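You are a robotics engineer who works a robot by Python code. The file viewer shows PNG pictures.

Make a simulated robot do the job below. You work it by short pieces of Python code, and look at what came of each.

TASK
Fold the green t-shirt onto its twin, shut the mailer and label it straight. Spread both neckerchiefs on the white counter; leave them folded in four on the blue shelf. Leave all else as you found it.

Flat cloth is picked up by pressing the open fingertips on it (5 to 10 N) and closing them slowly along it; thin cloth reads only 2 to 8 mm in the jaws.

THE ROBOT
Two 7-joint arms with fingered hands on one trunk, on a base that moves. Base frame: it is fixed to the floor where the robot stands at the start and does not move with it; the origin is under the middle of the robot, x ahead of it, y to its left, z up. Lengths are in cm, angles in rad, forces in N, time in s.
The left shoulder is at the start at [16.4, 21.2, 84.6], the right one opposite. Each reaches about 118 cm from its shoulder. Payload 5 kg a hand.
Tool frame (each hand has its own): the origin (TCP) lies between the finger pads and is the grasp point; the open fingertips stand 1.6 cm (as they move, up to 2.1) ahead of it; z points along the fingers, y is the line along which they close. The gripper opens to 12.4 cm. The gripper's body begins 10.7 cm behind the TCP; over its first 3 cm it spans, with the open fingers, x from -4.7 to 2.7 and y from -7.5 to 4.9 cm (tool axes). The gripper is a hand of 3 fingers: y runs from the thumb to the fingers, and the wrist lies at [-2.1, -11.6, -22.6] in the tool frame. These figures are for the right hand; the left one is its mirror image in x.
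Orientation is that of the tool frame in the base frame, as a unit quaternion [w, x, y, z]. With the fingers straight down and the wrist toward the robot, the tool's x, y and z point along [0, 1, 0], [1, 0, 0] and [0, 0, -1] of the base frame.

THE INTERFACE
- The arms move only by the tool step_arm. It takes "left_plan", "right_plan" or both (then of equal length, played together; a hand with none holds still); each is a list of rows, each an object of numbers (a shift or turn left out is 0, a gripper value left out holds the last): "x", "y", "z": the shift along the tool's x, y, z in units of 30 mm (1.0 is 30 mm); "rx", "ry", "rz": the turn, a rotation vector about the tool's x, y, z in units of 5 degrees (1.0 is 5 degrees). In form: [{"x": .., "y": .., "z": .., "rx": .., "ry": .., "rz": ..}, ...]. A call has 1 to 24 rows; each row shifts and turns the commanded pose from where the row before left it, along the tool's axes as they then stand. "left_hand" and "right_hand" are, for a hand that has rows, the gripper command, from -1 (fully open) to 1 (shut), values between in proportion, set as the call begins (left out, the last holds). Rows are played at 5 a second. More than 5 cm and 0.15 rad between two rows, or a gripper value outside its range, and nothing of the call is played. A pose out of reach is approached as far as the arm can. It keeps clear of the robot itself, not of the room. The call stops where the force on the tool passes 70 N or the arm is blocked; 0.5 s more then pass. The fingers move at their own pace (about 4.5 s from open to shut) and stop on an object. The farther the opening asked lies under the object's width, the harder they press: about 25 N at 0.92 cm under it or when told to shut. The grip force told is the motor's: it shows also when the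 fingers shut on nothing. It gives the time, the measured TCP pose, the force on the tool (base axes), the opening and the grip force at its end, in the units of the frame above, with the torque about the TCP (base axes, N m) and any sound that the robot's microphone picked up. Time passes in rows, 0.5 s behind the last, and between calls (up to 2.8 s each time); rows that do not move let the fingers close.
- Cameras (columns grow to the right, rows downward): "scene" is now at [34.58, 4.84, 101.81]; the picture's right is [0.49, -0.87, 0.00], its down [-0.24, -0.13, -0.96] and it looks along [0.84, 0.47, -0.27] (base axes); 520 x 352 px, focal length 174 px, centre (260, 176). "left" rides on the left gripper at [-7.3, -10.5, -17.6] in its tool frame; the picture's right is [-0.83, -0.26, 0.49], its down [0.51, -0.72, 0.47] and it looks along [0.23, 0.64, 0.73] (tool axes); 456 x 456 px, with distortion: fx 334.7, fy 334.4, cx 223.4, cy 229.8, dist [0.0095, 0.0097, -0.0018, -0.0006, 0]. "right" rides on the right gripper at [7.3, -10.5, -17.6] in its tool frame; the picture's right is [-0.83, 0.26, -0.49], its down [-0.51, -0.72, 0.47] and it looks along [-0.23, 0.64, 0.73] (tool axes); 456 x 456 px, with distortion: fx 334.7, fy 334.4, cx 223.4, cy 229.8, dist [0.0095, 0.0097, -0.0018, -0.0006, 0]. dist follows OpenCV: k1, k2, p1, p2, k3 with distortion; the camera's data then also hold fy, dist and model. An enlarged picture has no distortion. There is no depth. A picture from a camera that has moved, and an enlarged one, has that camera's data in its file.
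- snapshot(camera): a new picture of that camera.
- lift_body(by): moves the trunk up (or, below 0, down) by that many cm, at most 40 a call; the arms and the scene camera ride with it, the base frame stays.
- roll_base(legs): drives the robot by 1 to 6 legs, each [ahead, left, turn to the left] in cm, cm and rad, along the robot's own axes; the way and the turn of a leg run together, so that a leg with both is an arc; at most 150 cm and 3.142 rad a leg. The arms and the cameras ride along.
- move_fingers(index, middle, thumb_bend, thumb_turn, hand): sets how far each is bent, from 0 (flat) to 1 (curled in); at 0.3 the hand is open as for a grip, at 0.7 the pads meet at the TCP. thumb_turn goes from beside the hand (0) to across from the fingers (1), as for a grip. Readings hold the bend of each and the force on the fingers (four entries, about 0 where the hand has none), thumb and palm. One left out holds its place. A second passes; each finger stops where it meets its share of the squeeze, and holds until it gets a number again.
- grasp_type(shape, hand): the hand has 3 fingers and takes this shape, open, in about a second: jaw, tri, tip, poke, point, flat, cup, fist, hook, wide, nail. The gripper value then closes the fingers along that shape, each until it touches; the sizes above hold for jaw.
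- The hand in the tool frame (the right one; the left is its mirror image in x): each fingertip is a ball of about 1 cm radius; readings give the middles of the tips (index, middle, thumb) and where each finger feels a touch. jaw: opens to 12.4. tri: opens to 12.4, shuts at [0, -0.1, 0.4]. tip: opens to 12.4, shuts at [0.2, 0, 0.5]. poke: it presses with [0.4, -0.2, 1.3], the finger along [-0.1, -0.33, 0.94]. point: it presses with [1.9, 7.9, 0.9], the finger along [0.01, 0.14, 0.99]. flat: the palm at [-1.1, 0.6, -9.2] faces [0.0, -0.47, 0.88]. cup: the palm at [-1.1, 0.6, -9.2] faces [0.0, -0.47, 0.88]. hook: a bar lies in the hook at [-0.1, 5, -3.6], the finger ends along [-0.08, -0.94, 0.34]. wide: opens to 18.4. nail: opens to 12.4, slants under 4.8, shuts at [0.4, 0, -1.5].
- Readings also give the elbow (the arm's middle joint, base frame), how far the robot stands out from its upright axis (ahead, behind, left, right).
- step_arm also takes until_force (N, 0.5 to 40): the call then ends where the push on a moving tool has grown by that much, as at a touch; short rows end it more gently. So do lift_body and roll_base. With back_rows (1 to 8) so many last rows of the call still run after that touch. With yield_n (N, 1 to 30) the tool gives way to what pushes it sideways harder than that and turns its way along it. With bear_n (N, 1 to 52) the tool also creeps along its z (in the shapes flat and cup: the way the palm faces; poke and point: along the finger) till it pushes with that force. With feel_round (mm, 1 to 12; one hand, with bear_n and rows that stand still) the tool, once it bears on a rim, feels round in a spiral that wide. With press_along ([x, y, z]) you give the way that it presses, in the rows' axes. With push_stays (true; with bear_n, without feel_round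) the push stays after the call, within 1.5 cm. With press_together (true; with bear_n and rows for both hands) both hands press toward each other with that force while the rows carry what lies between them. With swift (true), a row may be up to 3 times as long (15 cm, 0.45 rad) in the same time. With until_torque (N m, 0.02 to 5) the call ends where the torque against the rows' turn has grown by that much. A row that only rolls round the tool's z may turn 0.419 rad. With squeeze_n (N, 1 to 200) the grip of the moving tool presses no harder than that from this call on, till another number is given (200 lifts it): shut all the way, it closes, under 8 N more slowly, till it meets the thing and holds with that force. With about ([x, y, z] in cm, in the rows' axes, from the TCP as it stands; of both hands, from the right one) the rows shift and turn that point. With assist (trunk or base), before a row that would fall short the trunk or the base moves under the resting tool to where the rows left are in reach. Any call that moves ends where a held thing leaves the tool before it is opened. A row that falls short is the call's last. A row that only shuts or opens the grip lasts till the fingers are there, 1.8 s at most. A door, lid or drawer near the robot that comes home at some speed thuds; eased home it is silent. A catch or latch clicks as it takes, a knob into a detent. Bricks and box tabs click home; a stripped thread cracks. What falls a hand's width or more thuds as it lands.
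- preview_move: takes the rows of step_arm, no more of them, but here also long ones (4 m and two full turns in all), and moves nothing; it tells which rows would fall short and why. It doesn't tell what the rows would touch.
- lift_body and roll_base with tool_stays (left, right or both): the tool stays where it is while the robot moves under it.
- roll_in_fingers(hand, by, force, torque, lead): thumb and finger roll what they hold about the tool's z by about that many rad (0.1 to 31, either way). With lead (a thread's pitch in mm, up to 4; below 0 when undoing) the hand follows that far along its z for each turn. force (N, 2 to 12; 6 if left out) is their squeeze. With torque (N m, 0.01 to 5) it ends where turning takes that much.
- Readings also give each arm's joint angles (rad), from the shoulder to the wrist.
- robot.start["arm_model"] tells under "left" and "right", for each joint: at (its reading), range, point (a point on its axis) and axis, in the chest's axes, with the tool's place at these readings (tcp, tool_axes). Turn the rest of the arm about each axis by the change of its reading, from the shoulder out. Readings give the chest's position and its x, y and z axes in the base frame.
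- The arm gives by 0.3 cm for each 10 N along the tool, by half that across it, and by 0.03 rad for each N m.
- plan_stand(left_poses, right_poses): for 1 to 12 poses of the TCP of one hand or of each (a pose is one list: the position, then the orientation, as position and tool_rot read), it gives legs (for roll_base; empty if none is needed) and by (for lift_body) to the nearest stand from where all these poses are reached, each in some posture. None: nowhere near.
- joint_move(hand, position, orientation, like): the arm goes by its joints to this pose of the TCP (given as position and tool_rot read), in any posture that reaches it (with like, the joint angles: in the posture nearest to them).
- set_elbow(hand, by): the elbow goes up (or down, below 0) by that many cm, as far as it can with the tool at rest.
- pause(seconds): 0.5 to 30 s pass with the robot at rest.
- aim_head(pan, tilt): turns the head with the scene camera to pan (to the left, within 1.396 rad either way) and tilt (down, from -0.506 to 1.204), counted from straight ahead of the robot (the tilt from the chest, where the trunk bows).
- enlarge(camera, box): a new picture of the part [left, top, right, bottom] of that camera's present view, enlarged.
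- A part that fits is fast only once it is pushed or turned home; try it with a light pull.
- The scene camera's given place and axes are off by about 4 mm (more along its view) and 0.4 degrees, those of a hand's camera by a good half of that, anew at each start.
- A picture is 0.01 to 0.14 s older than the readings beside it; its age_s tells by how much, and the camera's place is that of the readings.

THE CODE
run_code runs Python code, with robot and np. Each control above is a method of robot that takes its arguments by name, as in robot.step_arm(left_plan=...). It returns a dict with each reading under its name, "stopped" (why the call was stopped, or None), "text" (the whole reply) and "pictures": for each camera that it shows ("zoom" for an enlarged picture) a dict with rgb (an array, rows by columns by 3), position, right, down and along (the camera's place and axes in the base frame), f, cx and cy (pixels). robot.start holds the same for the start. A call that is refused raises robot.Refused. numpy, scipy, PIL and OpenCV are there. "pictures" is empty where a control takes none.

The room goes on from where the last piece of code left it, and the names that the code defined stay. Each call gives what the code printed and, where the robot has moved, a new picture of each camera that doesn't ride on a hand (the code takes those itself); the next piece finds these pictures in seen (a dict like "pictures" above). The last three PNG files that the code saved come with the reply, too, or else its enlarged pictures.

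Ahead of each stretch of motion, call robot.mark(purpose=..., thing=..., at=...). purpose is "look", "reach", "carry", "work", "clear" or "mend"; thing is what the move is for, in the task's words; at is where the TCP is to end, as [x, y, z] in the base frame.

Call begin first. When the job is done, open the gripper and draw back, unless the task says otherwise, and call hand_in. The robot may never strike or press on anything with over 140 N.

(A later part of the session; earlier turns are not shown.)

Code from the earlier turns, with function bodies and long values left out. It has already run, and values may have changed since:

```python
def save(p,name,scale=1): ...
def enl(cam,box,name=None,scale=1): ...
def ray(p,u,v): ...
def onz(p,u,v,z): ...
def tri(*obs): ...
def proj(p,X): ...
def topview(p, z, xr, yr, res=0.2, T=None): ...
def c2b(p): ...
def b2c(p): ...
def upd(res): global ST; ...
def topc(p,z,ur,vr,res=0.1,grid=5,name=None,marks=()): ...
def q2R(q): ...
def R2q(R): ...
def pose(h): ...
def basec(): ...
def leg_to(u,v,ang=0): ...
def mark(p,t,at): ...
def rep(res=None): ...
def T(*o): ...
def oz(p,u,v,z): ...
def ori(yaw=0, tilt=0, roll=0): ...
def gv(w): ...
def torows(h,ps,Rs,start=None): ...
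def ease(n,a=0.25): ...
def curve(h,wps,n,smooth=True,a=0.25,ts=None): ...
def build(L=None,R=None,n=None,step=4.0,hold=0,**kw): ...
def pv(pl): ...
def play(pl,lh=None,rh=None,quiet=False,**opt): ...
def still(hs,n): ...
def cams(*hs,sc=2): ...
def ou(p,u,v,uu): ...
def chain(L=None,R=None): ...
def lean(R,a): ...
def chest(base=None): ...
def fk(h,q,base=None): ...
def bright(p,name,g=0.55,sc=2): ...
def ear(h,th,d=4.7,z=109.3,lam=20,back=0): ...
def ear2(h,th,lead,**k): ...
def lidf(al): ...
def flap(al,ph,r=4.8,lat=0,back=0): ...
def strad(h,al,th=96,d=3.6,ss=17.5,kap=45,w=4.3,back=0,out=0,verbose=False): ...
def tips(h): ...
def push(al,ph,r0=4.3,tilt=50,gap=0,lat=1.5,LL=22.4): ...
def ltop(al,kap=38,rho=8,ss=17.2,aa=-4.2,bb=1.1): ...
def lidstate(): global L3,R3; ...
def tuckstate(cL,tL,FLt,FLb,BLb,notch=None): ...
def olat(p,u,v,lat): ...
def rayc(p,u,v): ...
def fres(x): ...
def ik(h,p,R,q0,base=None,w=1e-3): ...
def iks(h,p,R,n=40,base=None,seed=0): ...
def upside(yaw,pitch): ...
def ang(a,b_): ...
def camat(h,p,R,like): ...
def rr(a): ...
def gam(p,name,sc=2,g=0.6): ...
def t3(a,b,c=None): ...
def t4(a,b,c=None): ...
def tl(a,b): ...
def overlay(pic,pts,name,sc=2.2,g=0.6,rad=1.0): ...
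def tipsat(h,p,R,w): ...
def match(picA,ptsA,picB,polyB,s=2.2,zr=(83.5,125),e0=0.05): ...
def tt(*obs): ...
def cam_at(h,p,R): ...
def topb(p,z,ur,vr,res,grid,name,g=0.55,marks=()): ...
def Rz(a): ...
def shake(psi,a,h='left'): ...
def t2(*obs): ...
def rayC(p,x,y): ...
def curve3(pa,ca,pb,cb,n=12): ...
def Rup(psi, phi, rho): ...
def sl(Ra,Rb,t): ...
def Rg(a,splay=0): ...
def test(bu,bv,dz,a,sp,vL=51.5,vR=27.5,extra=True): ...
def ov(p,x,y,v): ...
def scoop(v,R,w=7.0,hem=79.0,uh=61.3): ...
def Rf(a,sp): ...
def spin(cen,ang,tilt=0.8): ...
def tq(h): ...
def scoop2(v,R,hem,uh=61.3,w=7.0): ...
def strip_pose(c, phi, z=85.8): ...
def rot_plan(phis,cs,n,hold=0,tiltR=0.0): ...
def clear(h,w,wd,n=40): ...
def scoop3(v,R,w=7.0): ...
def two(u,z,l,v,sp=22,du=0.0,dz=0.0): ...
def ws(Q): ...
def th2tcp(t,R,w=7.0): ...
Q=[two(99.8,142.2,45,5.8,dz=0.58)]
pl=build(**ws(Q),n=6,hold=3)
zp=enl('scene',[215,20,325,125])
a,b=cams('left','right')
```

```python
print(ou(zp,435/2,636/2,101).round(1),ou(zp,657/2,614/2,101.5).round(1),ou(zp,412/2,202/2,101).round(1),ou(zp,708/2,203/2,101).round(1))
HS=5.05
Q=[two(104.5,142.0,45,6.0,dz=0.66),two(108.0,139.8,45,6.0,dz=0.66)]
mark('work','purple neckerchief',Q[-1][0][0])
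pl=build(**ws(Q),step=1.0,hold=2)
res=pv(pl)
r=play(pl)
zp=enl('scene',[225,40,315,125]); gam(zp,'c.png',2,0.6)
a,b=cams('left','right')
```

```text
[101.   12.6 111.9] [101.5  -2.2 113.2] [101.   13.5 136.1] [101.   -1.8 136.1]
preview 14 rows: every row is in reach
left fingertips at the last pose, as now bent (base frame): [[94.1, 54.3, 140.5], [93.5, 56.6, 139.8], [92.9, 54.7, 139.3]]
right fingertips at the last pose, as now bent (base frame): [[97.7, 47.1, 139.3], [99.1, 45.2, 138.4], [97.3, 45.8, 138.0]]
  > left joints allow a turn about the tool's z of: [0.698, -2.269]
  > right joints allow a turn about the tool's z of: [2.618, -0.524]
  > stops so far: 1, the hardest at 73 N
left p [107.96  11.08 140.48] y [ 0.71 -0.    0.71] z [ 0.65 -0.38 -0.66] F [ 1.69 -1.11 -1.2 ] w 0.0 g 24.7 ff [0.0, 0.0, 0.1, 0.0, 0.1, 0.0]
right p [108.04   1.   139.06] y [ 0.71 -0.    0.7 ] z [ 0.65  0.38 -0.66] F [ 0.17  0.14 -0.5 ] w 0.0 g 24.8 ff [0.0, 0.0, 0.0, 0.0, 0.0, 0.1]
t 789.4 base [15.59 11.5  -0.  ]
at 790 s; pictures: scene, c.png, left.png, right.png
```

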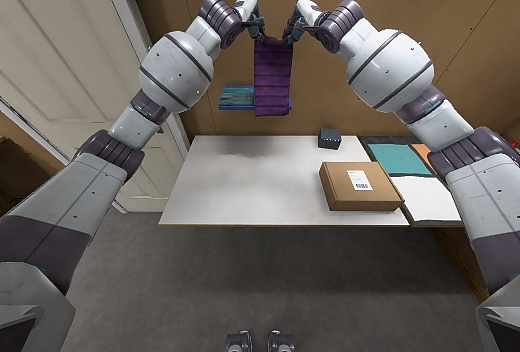

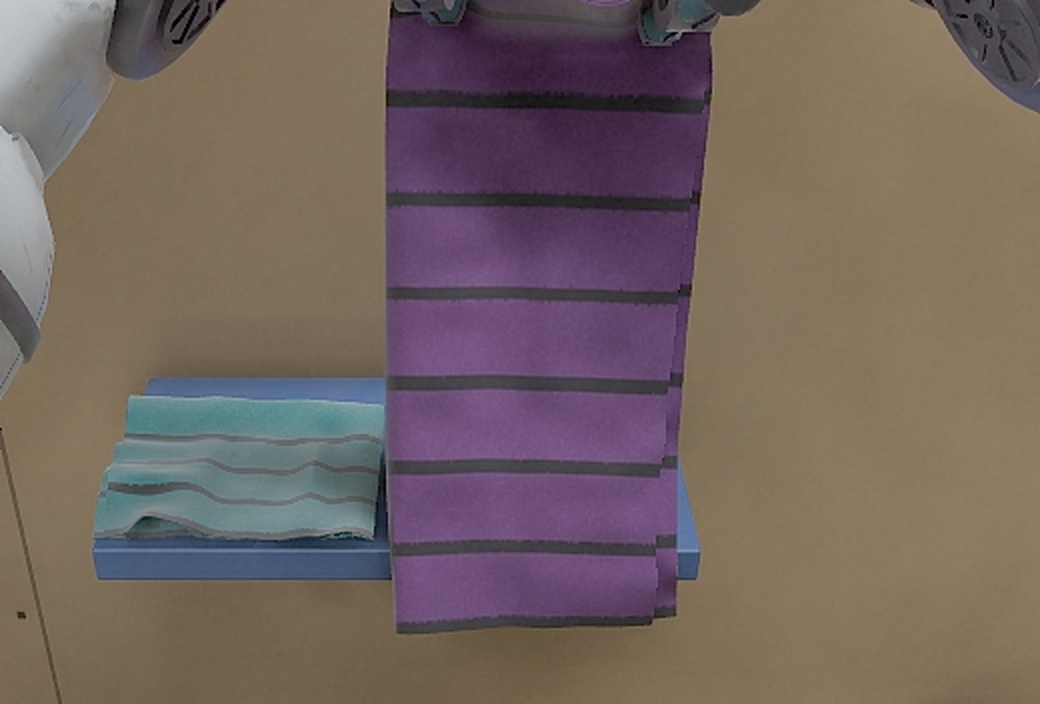

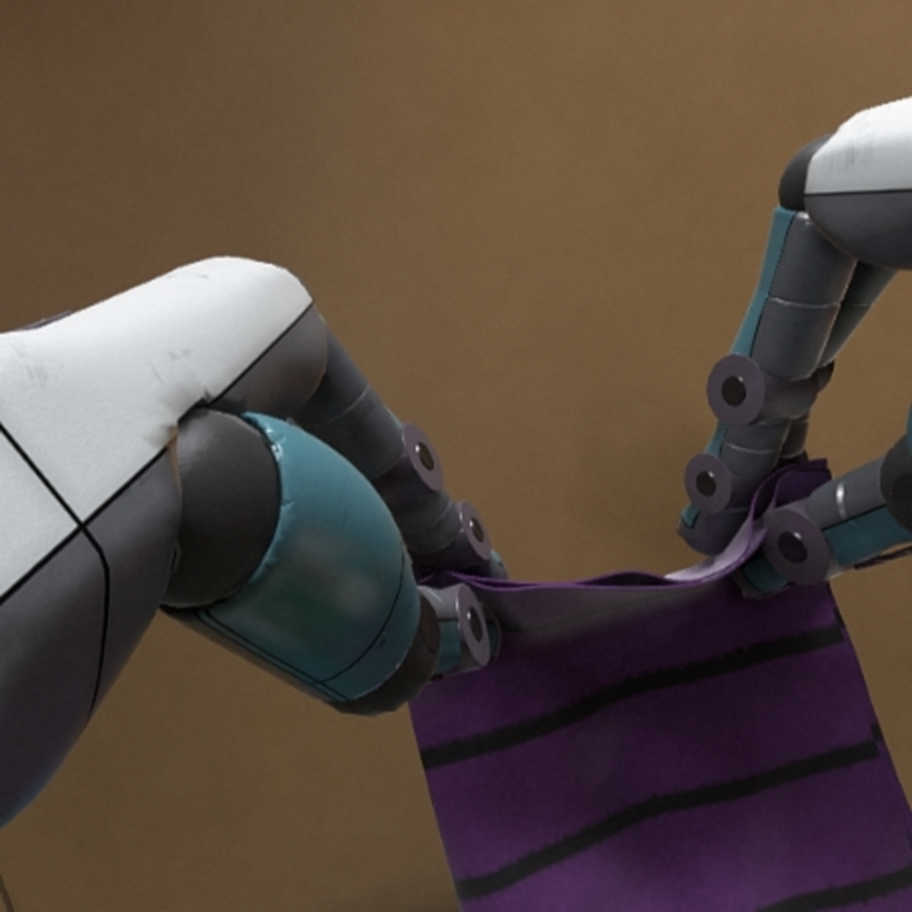

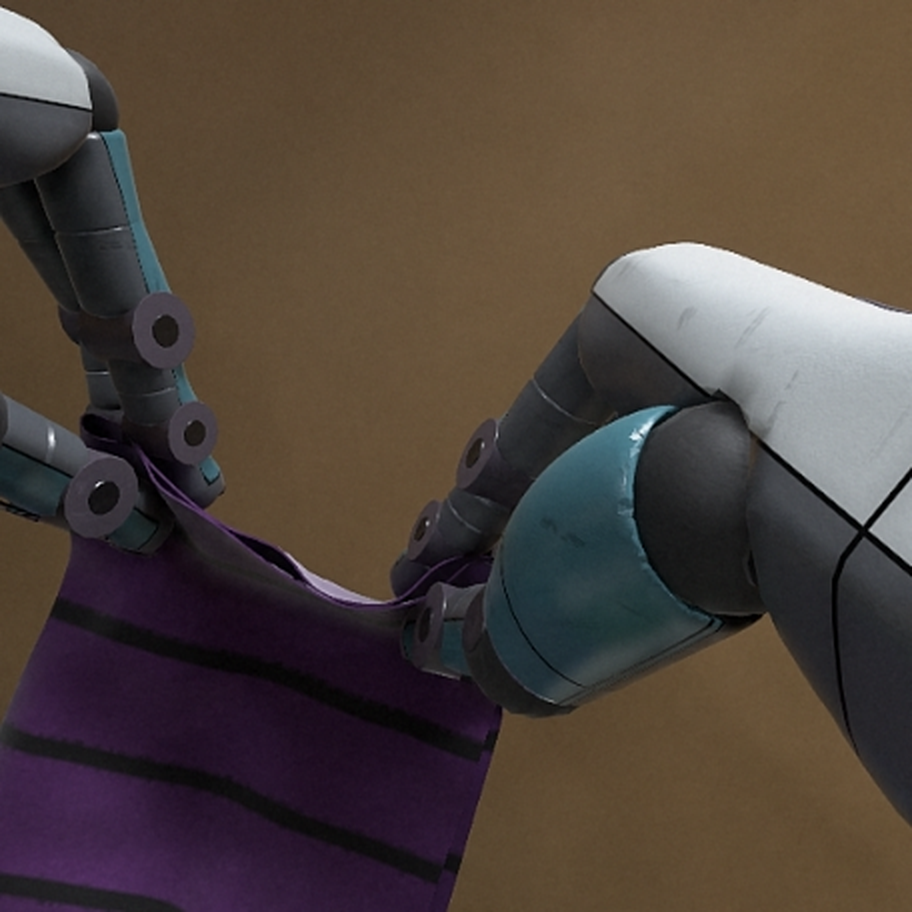

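```python
Q=[two(112.0,139.9,47,5.9,dz=0.58,du=-0.15)]
mark('work','purple neckerchief',Q[-1][0][0])
pl=build(**ws(Q),n=6,hold=2)
r=play(pl,quiet=True)
zp=enl('scene',[225,40,315,125]); gam(zp,'c.png',2,0.6)
rep()
```

```text
left p [111.77  10.97 140.51] y [ 0.69 -0.    0.73] z [ 0.68 -0.37 -0.64] F [ 1.34 -1.16 -1.2 ] w 0.0 g 25.3 ff [0.1, 0.0, 0.1, 0.0, 0.1, 0.0]
right p [112.05   0.81 139.32] y [ 0.68 -0.    0.73] z [ 0.68  0.38 -0.63] F [ 0.36 -0.17 -0.5 ] w 0.0 g 25.2 ff [0.0, 0.0, 0.0, 0.1, 0.1, 0.0]
t 791.9 base [15.59 11.5  -0.  ]
at 792 s; pictures: scene, c.png
```

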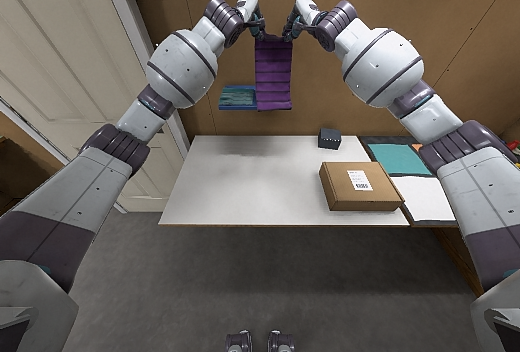

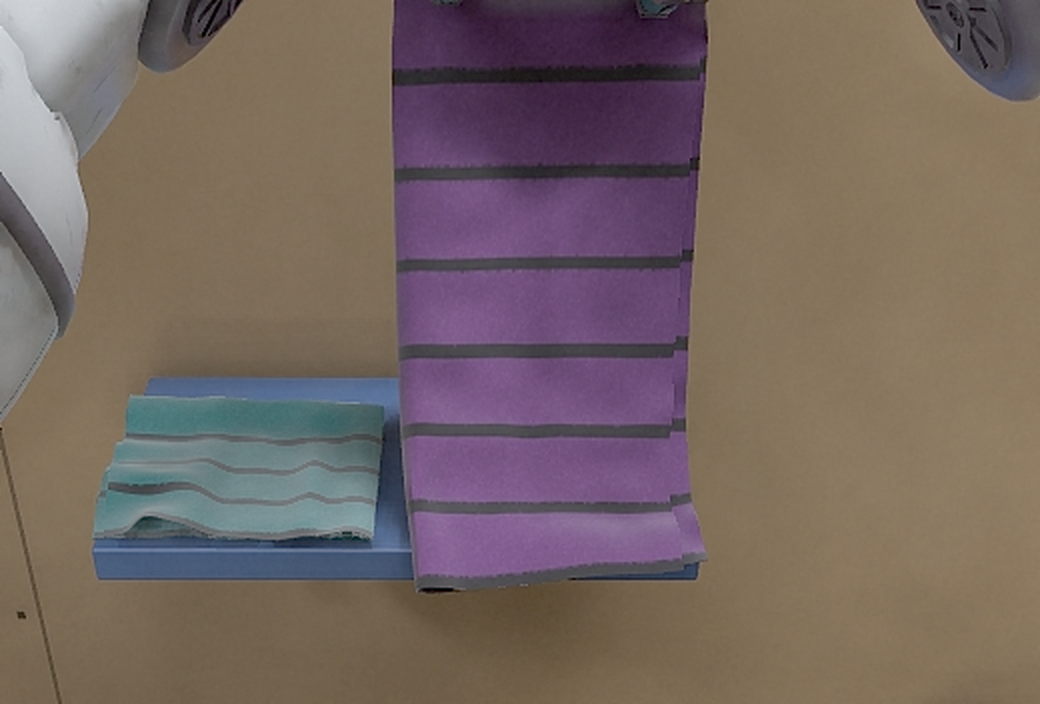

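```python
Q=[two(114.4,139.9,48,6.3,dz=0.72,du=0.05)]
mark('work','purple neckerchief',Q[-1][0][0])
pl=build(**ws(Q),n=5,hold=2)
r=play(pl,quiet=True)
zp=enl('scene',[225,40,315,125]); gam(zp,'c.png',2,0.6)
rep()
```

```text
left p [114.49  11.34 140.49] y [0.67 0.   0.74] z [ 0.69 -0.37 -0.62] F [ 1.51 -1.02 -1.2 ] w 0.0 g 25.5 ff [0.0, 0.1, 0.0, 0.1, 0.1, 0.1]
right p [114.38   1.19 139.12] y [0.67 0.01 0.74] z [ 0.69  0.37 -0.62] F [-0.23  0.22 -0.7 ] w 0.0 g 24.9 ff [0.0, 0.1, 0.0, 0.0, 0.0, 0.0]
t 793.7 base [15.59 11.5  -0.  ]
at 794 s; pictures: scene, c.png
```

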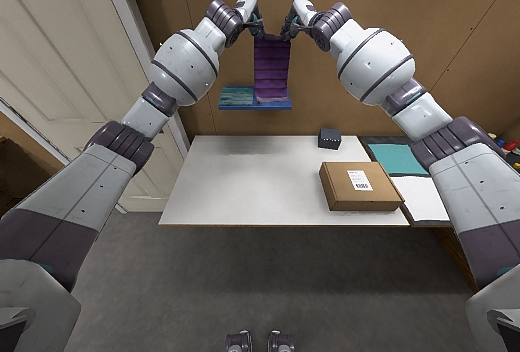

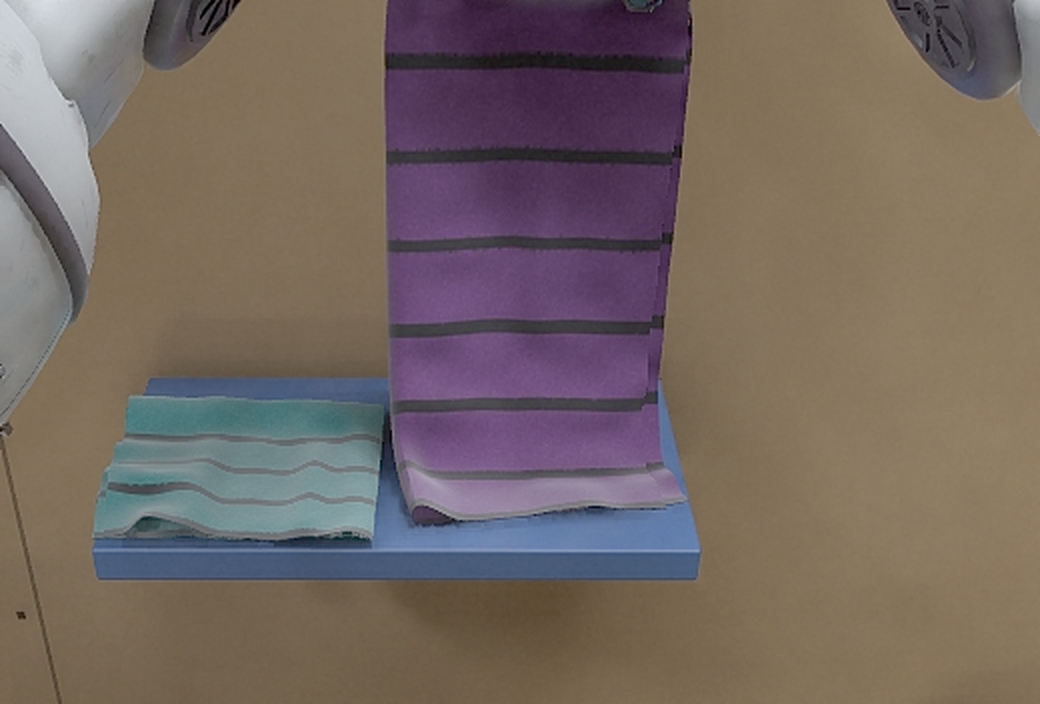

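```python
z5=enl('scene',[250,85,298,112]); gam(z5,'b.png',2,0.55)
print(oz(zp,415/2,524/2,115.4),oz(zp,520/2,517/2,115.5),oz(zp,687/2,503/2,115.4), 'shelf',oz(zp,699/2,549/2,115.3),oz(zp,660/2,378/2,115.3))
for n,(x,y,u) in dict(s2L=(386,62,115.6),s2R=(690,66,115.6),s4L=(387,245,114.5),s4R=(672,238,114.5),s6L=(391,407,112),s6R=(657,403,112)).items(): print(n,ou(zp,x/2,y/2,u).round(1))
```

```text
[104.82  12.58 115.4 ] [105.41   6.86 115.5 ] [107.24  -2.49 115.4 ] shelf [102.21  -2.56 115.3 ] [124.38  -2.78 115.3 ]
s2L [115.6  13.9 133.7]
s2R [115.6  -1.2 133.6]
s4L [114.5  14.  125.9]
s4R [114.5  -1.1 126.3]
s6L [112.   13.9 118.6]
s6R [112.   -0.9 118.8]
at 796 s; pictures: b.png
```

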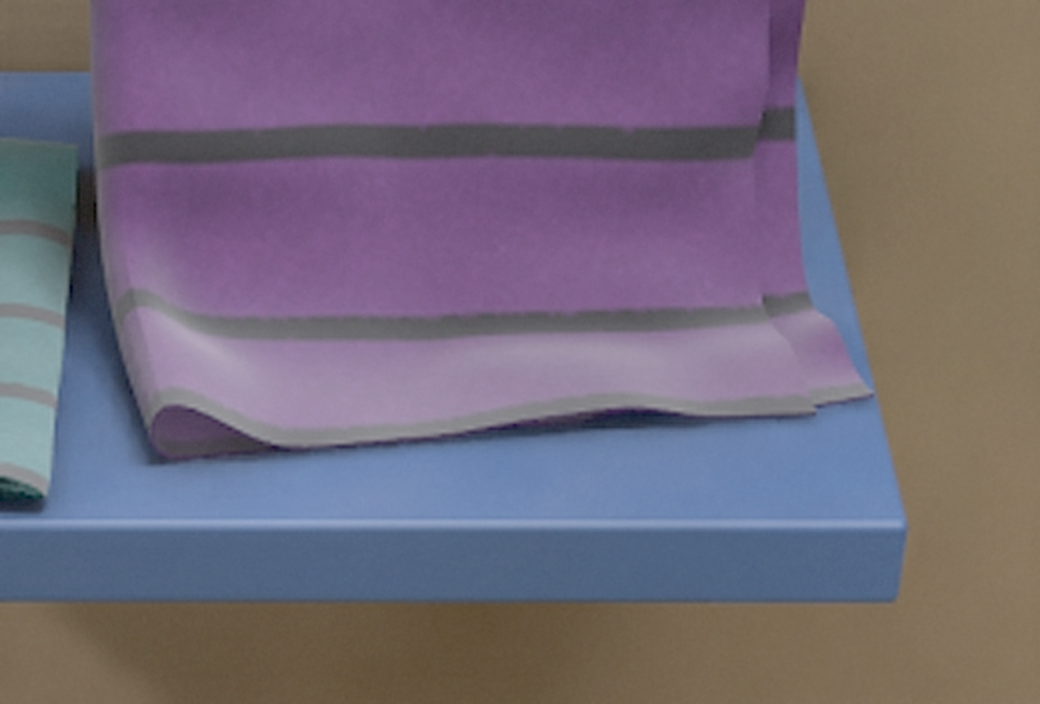

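```python
Q=[two(110.2,141.6,46,6.2,dz=0.68,du=0.1),two(106.3,144.3,45,6.1,dz=0.66,du=0.25),two(103.4,145.6,45,6.1,dz=0.66,du=0.35)]
mark('mend','purple neckerchief',Q[-1][0][0])
pl=build(**ws(Q),step=1.2,hold=4)
res=pv(pl)
r=play(pl,quiet=True)
zp=enl('scene',[225,40,315,125]); gam(zp,'c.png',2,0.6)
z5=enl('scene',[250,85,298,112]); gam(z5,'b.png',2,0.55)
rep()
```

```text
preview 18 rows: every row is in reach
left fingertips at the last pose, as now bent (base frame): [[90.3, 52.6, 146.4], [89.7, 54.9, 145.6], [89.1, 53.0, 145.1]]
right fingertips at the last pose, as now bent (base frame): [[93.1, 45.1, 145.2], [94.6, 43.2, 144.4], [92.8, 43.9, 143.9]]
left p [103.8   11.15 146.35] y [ 0.71 -0.    0.71] z [ 0.65 -0.38 -0.66] F [ 1.69 -1.11 -0.8 ] w 0.0 g 25.2 ff [0.0, 0.1, 0.0, 0.0, 0.0, 0.1]
right p [103.12   1.09 145.03] y [ 0.71 -0.01  0.71] z [ 0.66  0.38 -0.65] F [ 0.22  0.01 -0.7 ] w 0.0 g 25.3 ff [0.1, 0.1, 0.0, 0.1, 0.0, 0.0]
t 800.2 base [15.59 11.5  -0.  ]
at 801 s; pictures: scene, c.png, b.png
```

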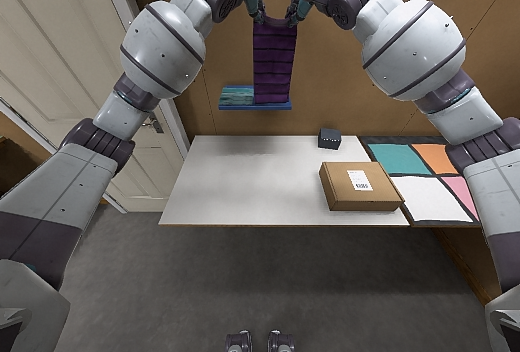

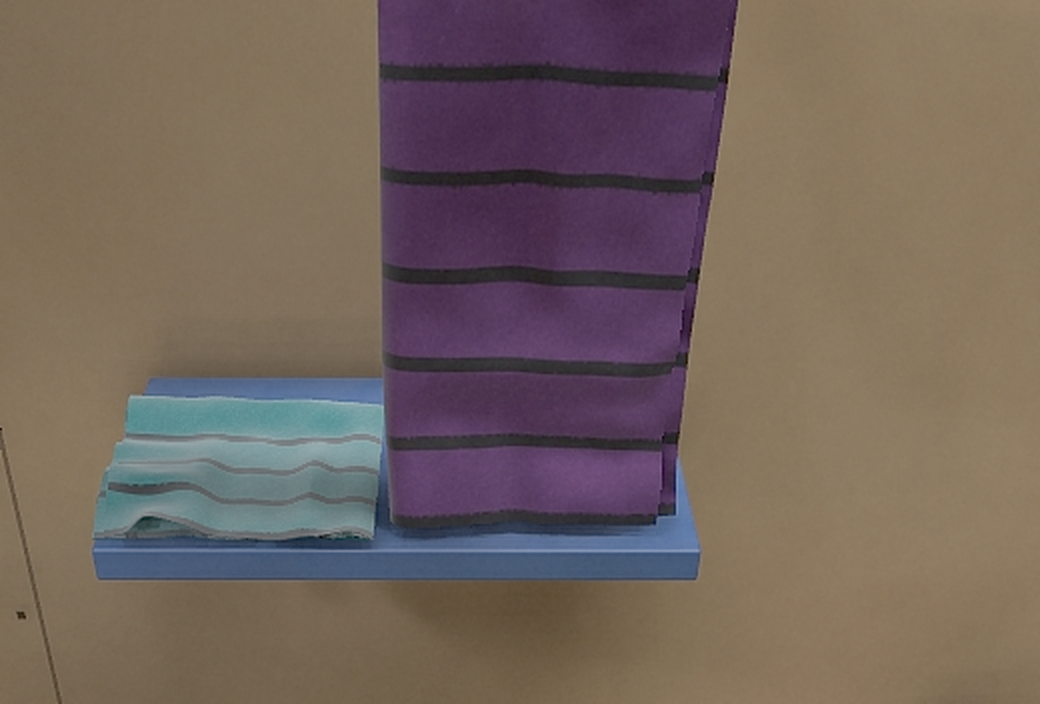

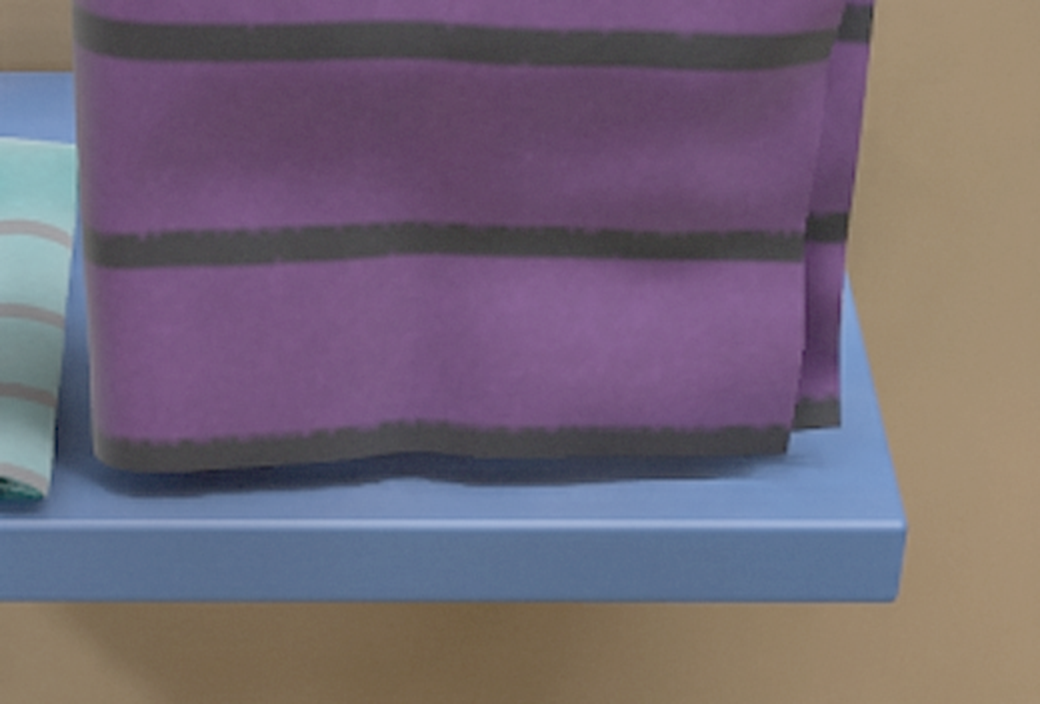

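```python
for z_ in (115.5,116.0): print(oz(z5,100/2,468/2,z_).round(1),oz(z5,420/2,452/2,z_).round(1),oz(z5,790/2,453/2,z_).round(1),oz(z5,840/2,428/2,z_).round(1))
Q=[two(103.7,144.8,45,6.1,dz=0.66,du=0.33),two(106.0,143.0,45,6.1,dz=0.66,du=0.25),two(109.8,139.9,46,6.1,dz=0.64,du=0.15)]
mark('work','purple neckerchief',Q[-1][0][0])
pl=build(**ws(Q),step=0.9,hold=1)
r=play(pl,quiet=True)
zp=enl('scene',[225,40,315,125]); gam(zp,'c.png',2,0.6)
z5=enl('scene',[250,85,298,112]); gam(z5,'b.png',2,0.55)
rep()
```

```text
[104.1  13.8 115.5] [104.8   7.2 115.5] [104.7  -0.5 115.5] [105.8  -1.7 115.5]
[103.1  13.8 116. ] [103.7   7.2 116. ] [103.7  -0.4 116. ] [104.8  -1.5 116. ]
left p [109.95  11.18 140.49] y [0.7  0.   0.72] z [ 0.67 -0.37 -0.65] F [ 1.39 -1.3  -0.8 ] w 0.0 g 24.9 ff [0.0, 0.0, 0.1, 0.0, 0.1, 0.0]
right p [109.67   1.07 139.18] y [0.69 0.   0.72] z [ 0.67  0.37 -0.64] F [ 0.5  -0.12 -0.3 ] w 0.0 g 25.2 ff [0.1, 0.1, 0.0, 0.1, 0.0, 0.1]
t 803.8 base [15.6  11.49 -0.  ]
at 804 s; pictures: scene, c.png, b.png
```

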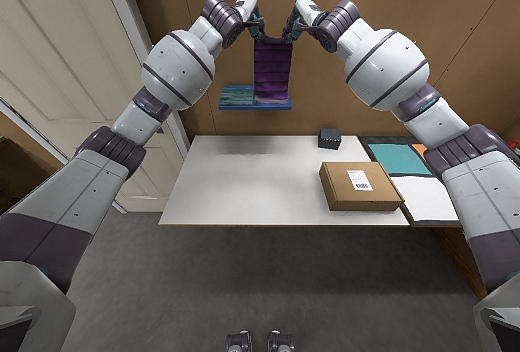

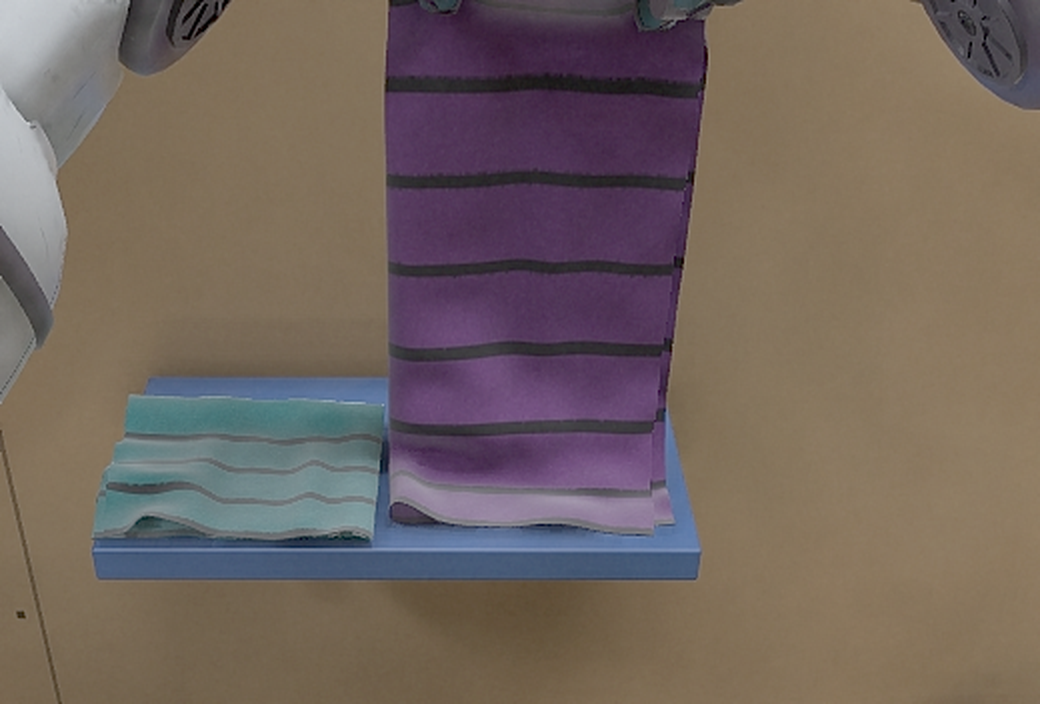

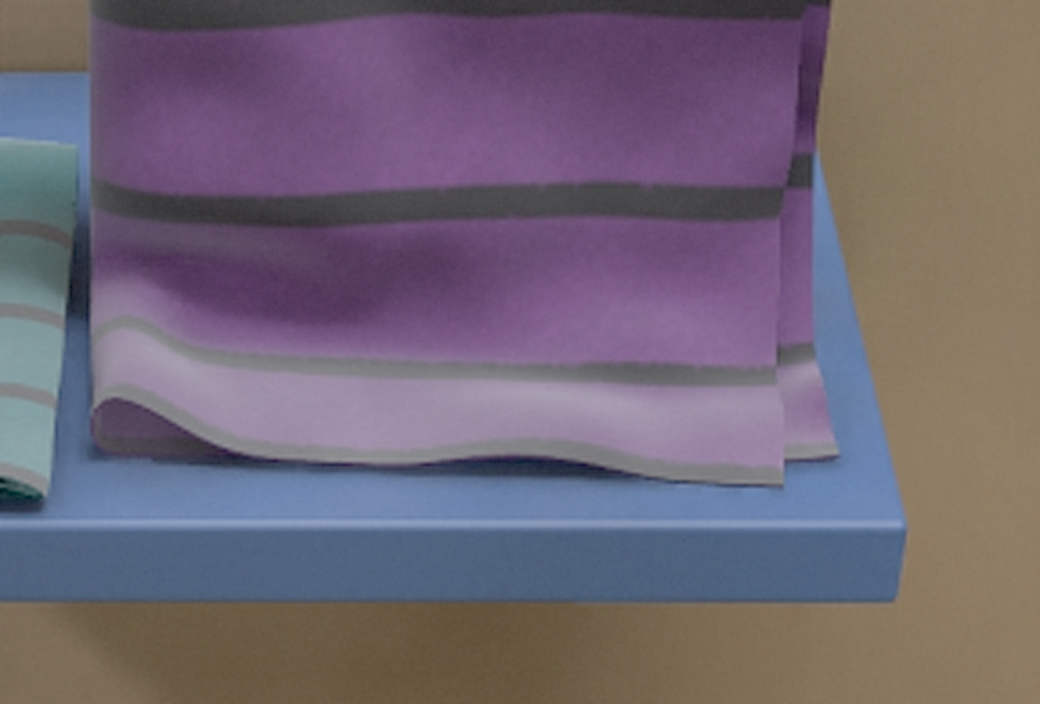

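```python
Q=[two(115.6,135.2,50,6.0,dz=0.6,du=0.1),two(119.5,130.8,55,6.0,dz=0.58,du=0.0),two(119.8,127.8,58,6.0,dz=0.55,du=-0.1)]
mark('work','purple neckerchief',Q[-1][0][0])
pl=build(**ws(Q),step=1.3,hold=1)
res=pv(pl)
if 'every row is in reach' in res['text']:
    r=play(pl,quiet=True)
    zp=enl('scene',[225,50,315,125]); gam(zp,'c.png',2,0.6)
    a,b=cams('left','right')
    rep()
```

```text
preview 19 rows: every row is in reach
left fingertips at the last pose, as now bent (base frame): [[104.8, 59.1, 128.5], [104.4, 61.5, 127.9], [103.9, 59.7, 127.1]]
right fingertips at the last pose, as now bent (base frame): [[108.4, 52.0, 127.6], [110.0, 50.2, 126.9], [108.3, 50.9, 126.2]]
left p [119.68  11.03 128.37] y [0.53 0.   0.85] z [ 0.79 -0.38 -0.49] F [ 1.47 -1.11 -0.6 ] w 0.0 g 24.7 ff [0.0, 0.0, 0.0, 0.0, 0.1, 0.1]
right p [119.88   0.98 127.29] y [0.53 0.   0.85] z [ 0.78  0.37 -0.5 ] F [ 0.17  0.36 -0.3 ] w 0.0 g 24.8 ff [0.0, 0.1, 0.0, 0.0, 0.0, 0.0]
t 808.4 base [15.59 11.5  -0.  ]
at 809 s; pictures: scene, c.png, left.png, right.png
```

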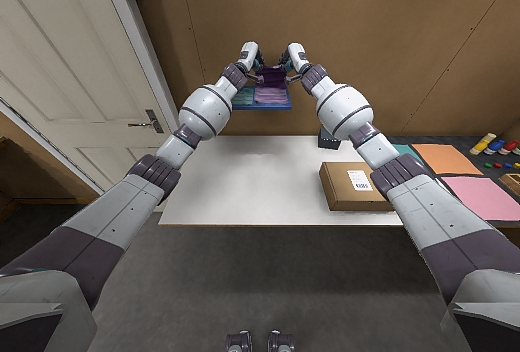

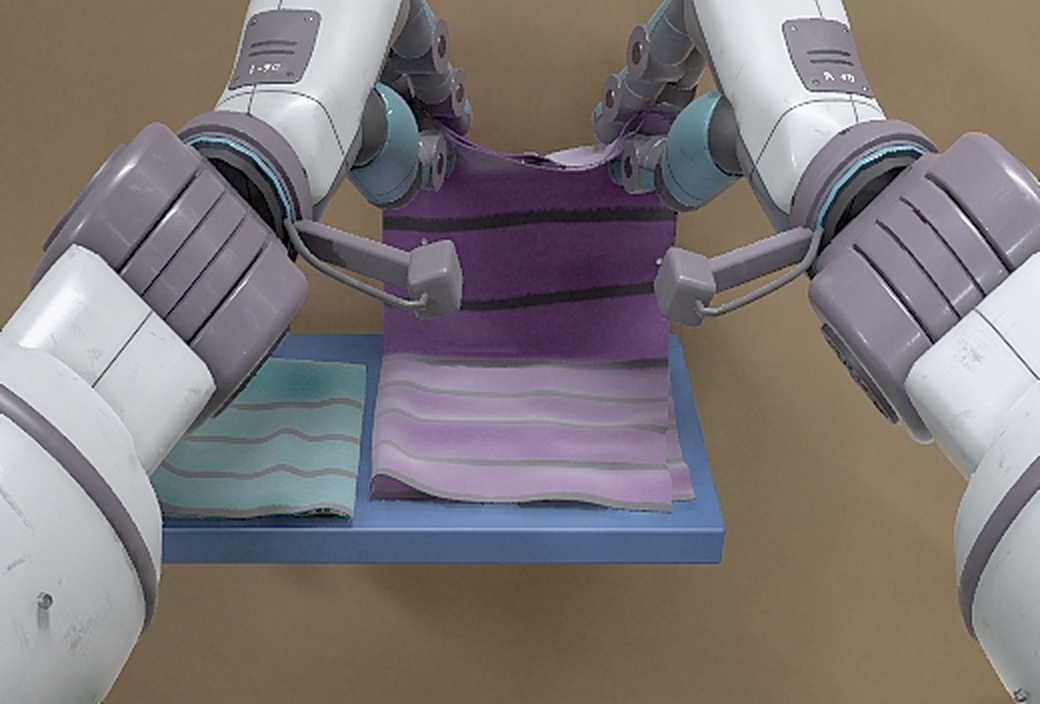

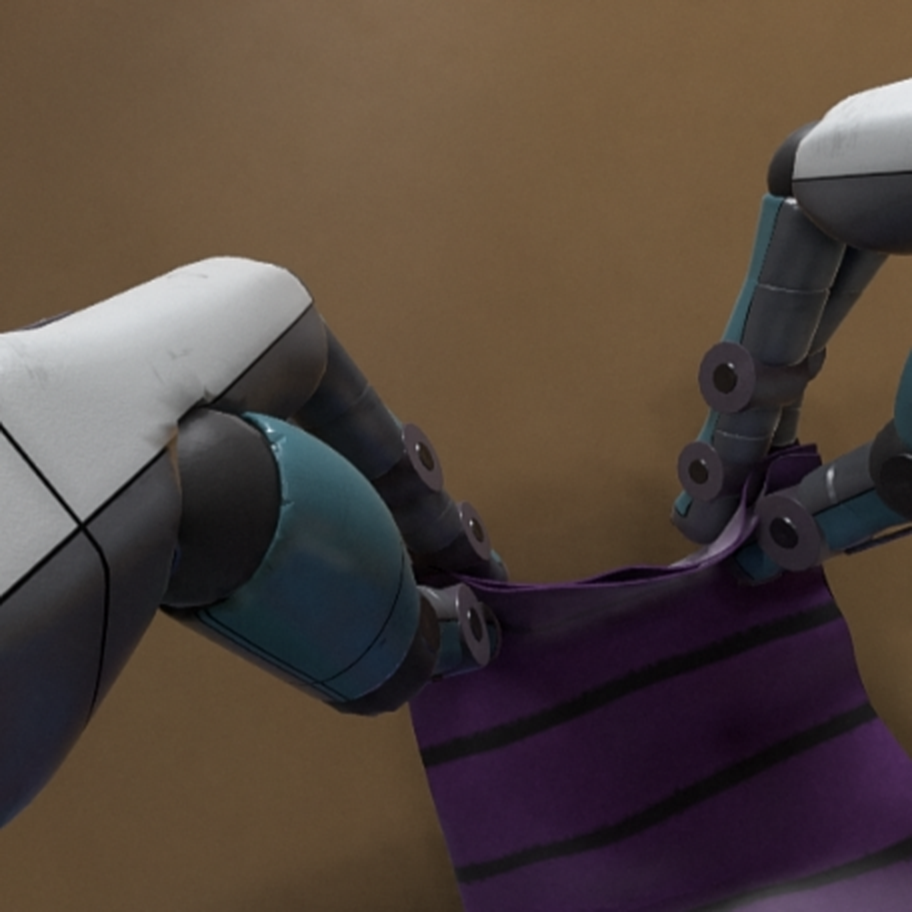

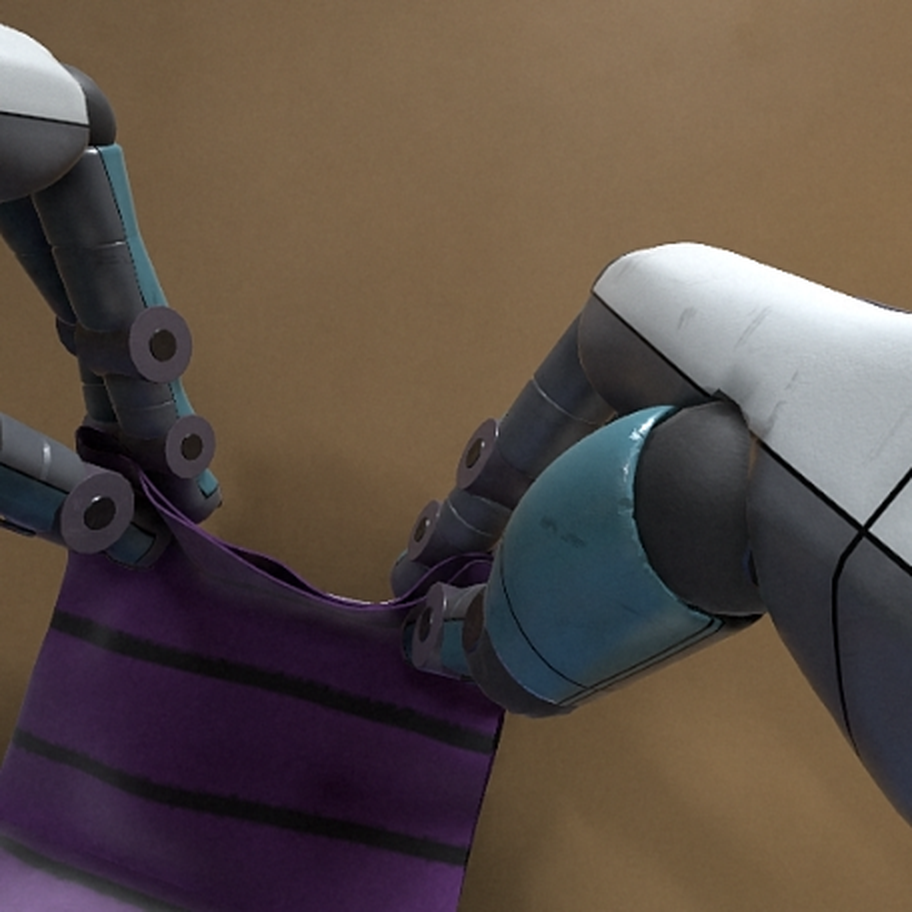

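```python
print(oz(zp,375/2,498/2,115.4).round(1),oz(zp,671/2,511/2,115.5).round(1),oz(zp,694/2,498/2,115.4).round(1),'mid stripe',oz(zp,450/2,364/2,116).round(1),oz(zp,665/2,363/2,116).round(1))
Q=[two(115.2,127.0,58,6.0,dz=0.45,du=-0.3),two(110.8,124.2,57,6.0,dz=0.3,du=-0.45),two(108.0,121.3,55,6.0,dz=0.15,du=-0.55)]
mark('work','purple neckerchief',Q[-1][0][0])
pl=build(**ws(Q),step=1.3,hold=1)
res=pv(pl)
if 'every row is in reach' in res['text']:
    r=play(pl,quiet=True)
    zp=enl('scene',[240,65,305,120]); gam(zp,'c.png',2,0.6)
    a,b=cams('left','right')
    rep()
```

```text
[105.   13.8 115.4] [103.5  -0.2 115.5] [105.   -1.5 115.4] mid stripe [118.8  10.1 116. ] [118.9  -1.4 116. ]
preview 16 rows: every row is in reach
left fingertips at the last pose, as now bent (base frame): [[93.7, 54.0, 121.5], [93.3, 56.4, 120.9], [92.8, 54.6, 120.1]]
right fingertips at the last pose, as now bent (base frame): [[98.1, 47.3, 121.4], [99.7, 45.5, 120.6], [98.0, 46.2, 120.0]]
left p [107.52  10.99 121.49] y [0.57 0.   0.82] z [ 0.76 -0.37 -0.53] F [ 1.39 -1.52 -0.7 ] w 0.0 g 24.9 ff [0.1, 0.0, 0.1, 0.0, 0.0, 0.0]
right p [108.56   0.96 121.13] y [ 0.57 -0.    0.82] z [ 0.76  0.37 -0.53] F [-0.1   0.27 -0.6 ] w 0.0 g 24.7 ff [0.0, 0.0, 0.1, 0.0, 0.0, 0.0]
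t 812.2 base [15.59 11.5  -0.  ]
at 812 s; pictures: scene, c.png, left.png, right.png
```

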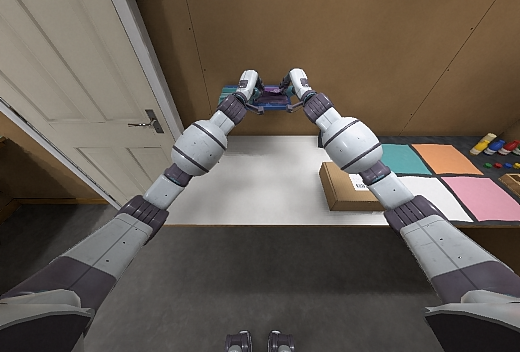

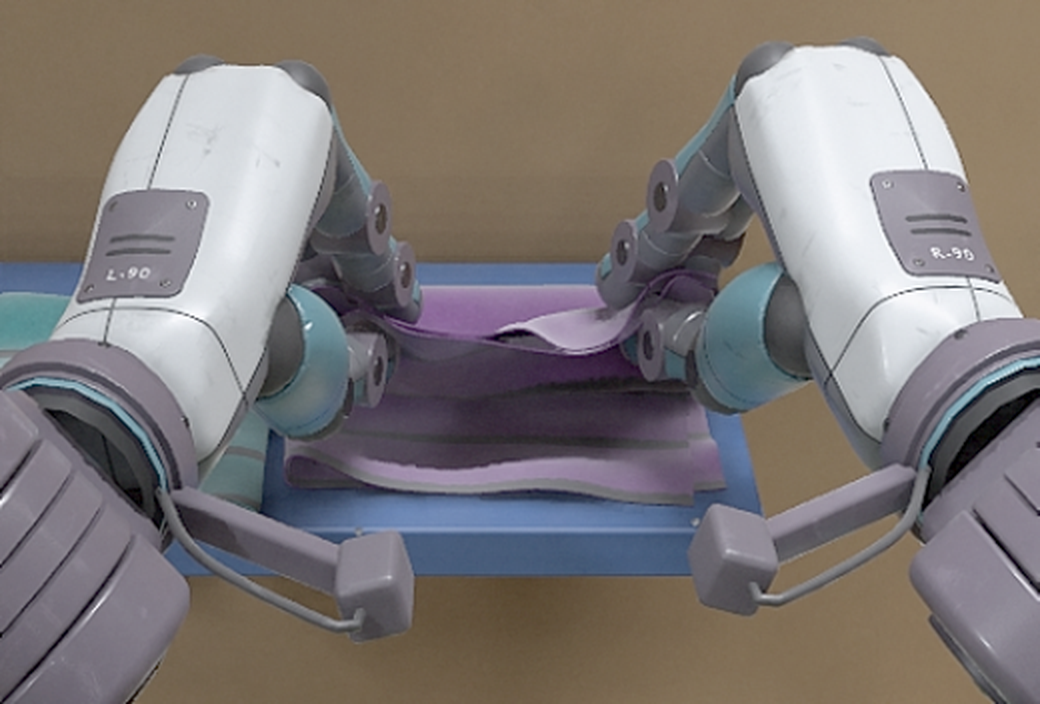

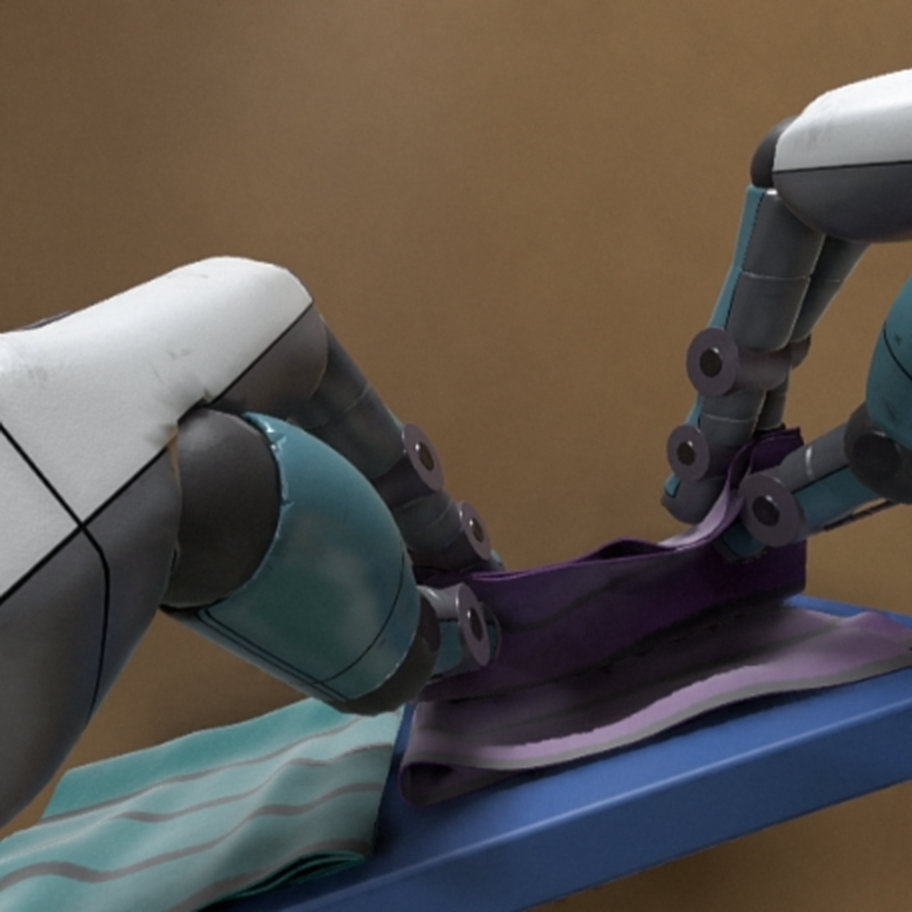

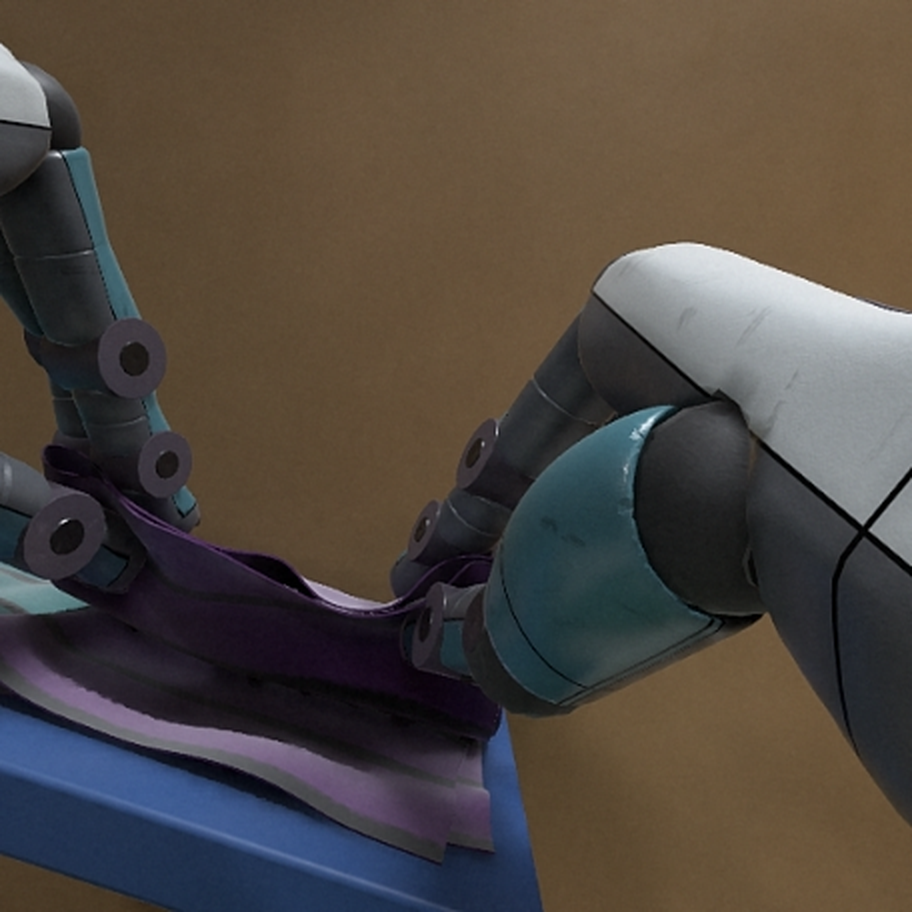

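```python
print('low R upper',t2((b,443,861),(zp,693,505)),'low R lower',t2((b,493,850),(zp,724,488)),'low L',t2((a,410,803),(zp,292,487)))
print('held hem',curve3(zp,[(420,336),(460,340),(500,340),(560,354),(600,350)],a,[(480,578),(540,570),(600,558),(650,553),(690,546),(720,528),(735,490)]))
print('held hem',curve3(zp,[(420,336),(460,340),(500,340),(560,354),(600,350)],b,[(130,505),(180,540),(240,565),(290,590),(330,610),(370,616),(410,600)]))
print('held R corner', [ov(a,800/2,428/2,v).round(1) for v in(-1,-1.5)],'held L corner',[ov(b,45/2,452/2,v).round(1) for v in (13,13.5)])
print('fold',[oz(zp,500/2,286/2,z_).round(1) for z_ in(116.5,117.3)])
print('shelf front by hands',ou(a,600/2,792/2,102.2).round(1),ou(b,200/2,820/2,102.2).round(1))
print(tips('left'),tips('right'))
```

```text
low R upper (array([104.7,  -0.5, 115.1]), array([0.25, 0.25])) low R lower (array([ 97.7,  -0.4, 118.9]), array([0.19, 0.19])) low L (array([ 99.5,  13.2, 118.6]), array([0.62, 0.62]))
held hem [[100.5   9.5 122.5   0. ]
 [100.7   8.2 122.3   0. ]
 [101.2   6.9 122.    0. ]
 [100.3   5.1 122.    0. ]
 [101.9   3.6 121.4   0.6]]
held hem [[103.2   9.4 121.3   0.3]
 [103.2   8.1 121.2   0. ]
 [104.    6.8 120.9   0. ]
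 [103.2   4.8 120.8   0. ]
 [104.    3.4 120.5   0. ]]
held R corner [array([106.1,  -1. , 123.5]), array([106.9,  -1.5, 123.4])] held L corner [array([105.2,  13. , 122. ]), array([106. ,  13.5, 121.9])]
fold [array([119.2,   5.9, 116.5]), array([117.2,   6. , 117.3])]
shelf front by hands [102.2   8.8 116.9] [102.2   4.9 115.6]
[[107.78  10.03 121.58]
 [108.26  12.24 121.  ]
 [107.13  10.94 120.25]] [[108.89   1.96 121.44]
 [109.49  -0.36 120.65]
 [108.27   1.12 119.97]]
at 812 s; pictures: none, as the robot has not moved
```

```python
Q=[two(107.2,120.3,53,6.05,dz=0.1,du=-0.55)]
mark('work','purple neckerchief',Q[-1][0][0])
pl=build(**ws(Q),n=3)
r=play(pl,quiet=True)
print(tips('left'),tips('right'))
Q=[two(106.6,121.8,53,6.05,dz=0.1,du=-0.55)]
mark('clear','purple neckerchief',[99,11.5,122.5])
pl=build(**ws(Q),n=6)
r=play(pl,lh=gv(4),rh=gv(4),quiet=True)
print(tips('left'),tips('right'))
zp=enl('scene',[240,65,305,120]); gam(zp,'c.png',2,0.6)
a,b=cams('left','right')
rep()
```

```text
[[106.91  10.13 120.47]
 [107.38  12.33 119.87]
 [106.21  11.04 119.17]] [[108.11   2.   120.45]
 [108.7   -0.31 119.64]
 [107.44   1.16 119.  ]]
[[107.9   10.21 124.07]
 [108.78  12.43 123.56]
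 [104.36  11.   119.19]] [[108.93   1.98 123.91]
 [109.75  -0.3  123.44]
 [105.56   1.21 118.94]]
left p [106.02  11.14 121.84] y [0.61 0.   0.8 ] z [ 0.74 -0.37 -0.56] F [ 1.46 -0.89 -1.2 ] w 4.11 g 0.1 ff [0.0, 0.1, 0.1, 0.0, 0.1, 0.0]
right p [107.1    1.04 121.66] y [ 0.6 -0.   0.8] z [ 0.74  0.37 -0.56] F [ 0.03  0.31 -1.  ] w 4.07 g 0.1 ff [0.0, 0.1, 0.1, 0.1, 0.1, 0.0]
t 814.9 base [15.59 11.5  -0.  ]
at 815 s; pictures: scene, c.png, left.png, right.png
```

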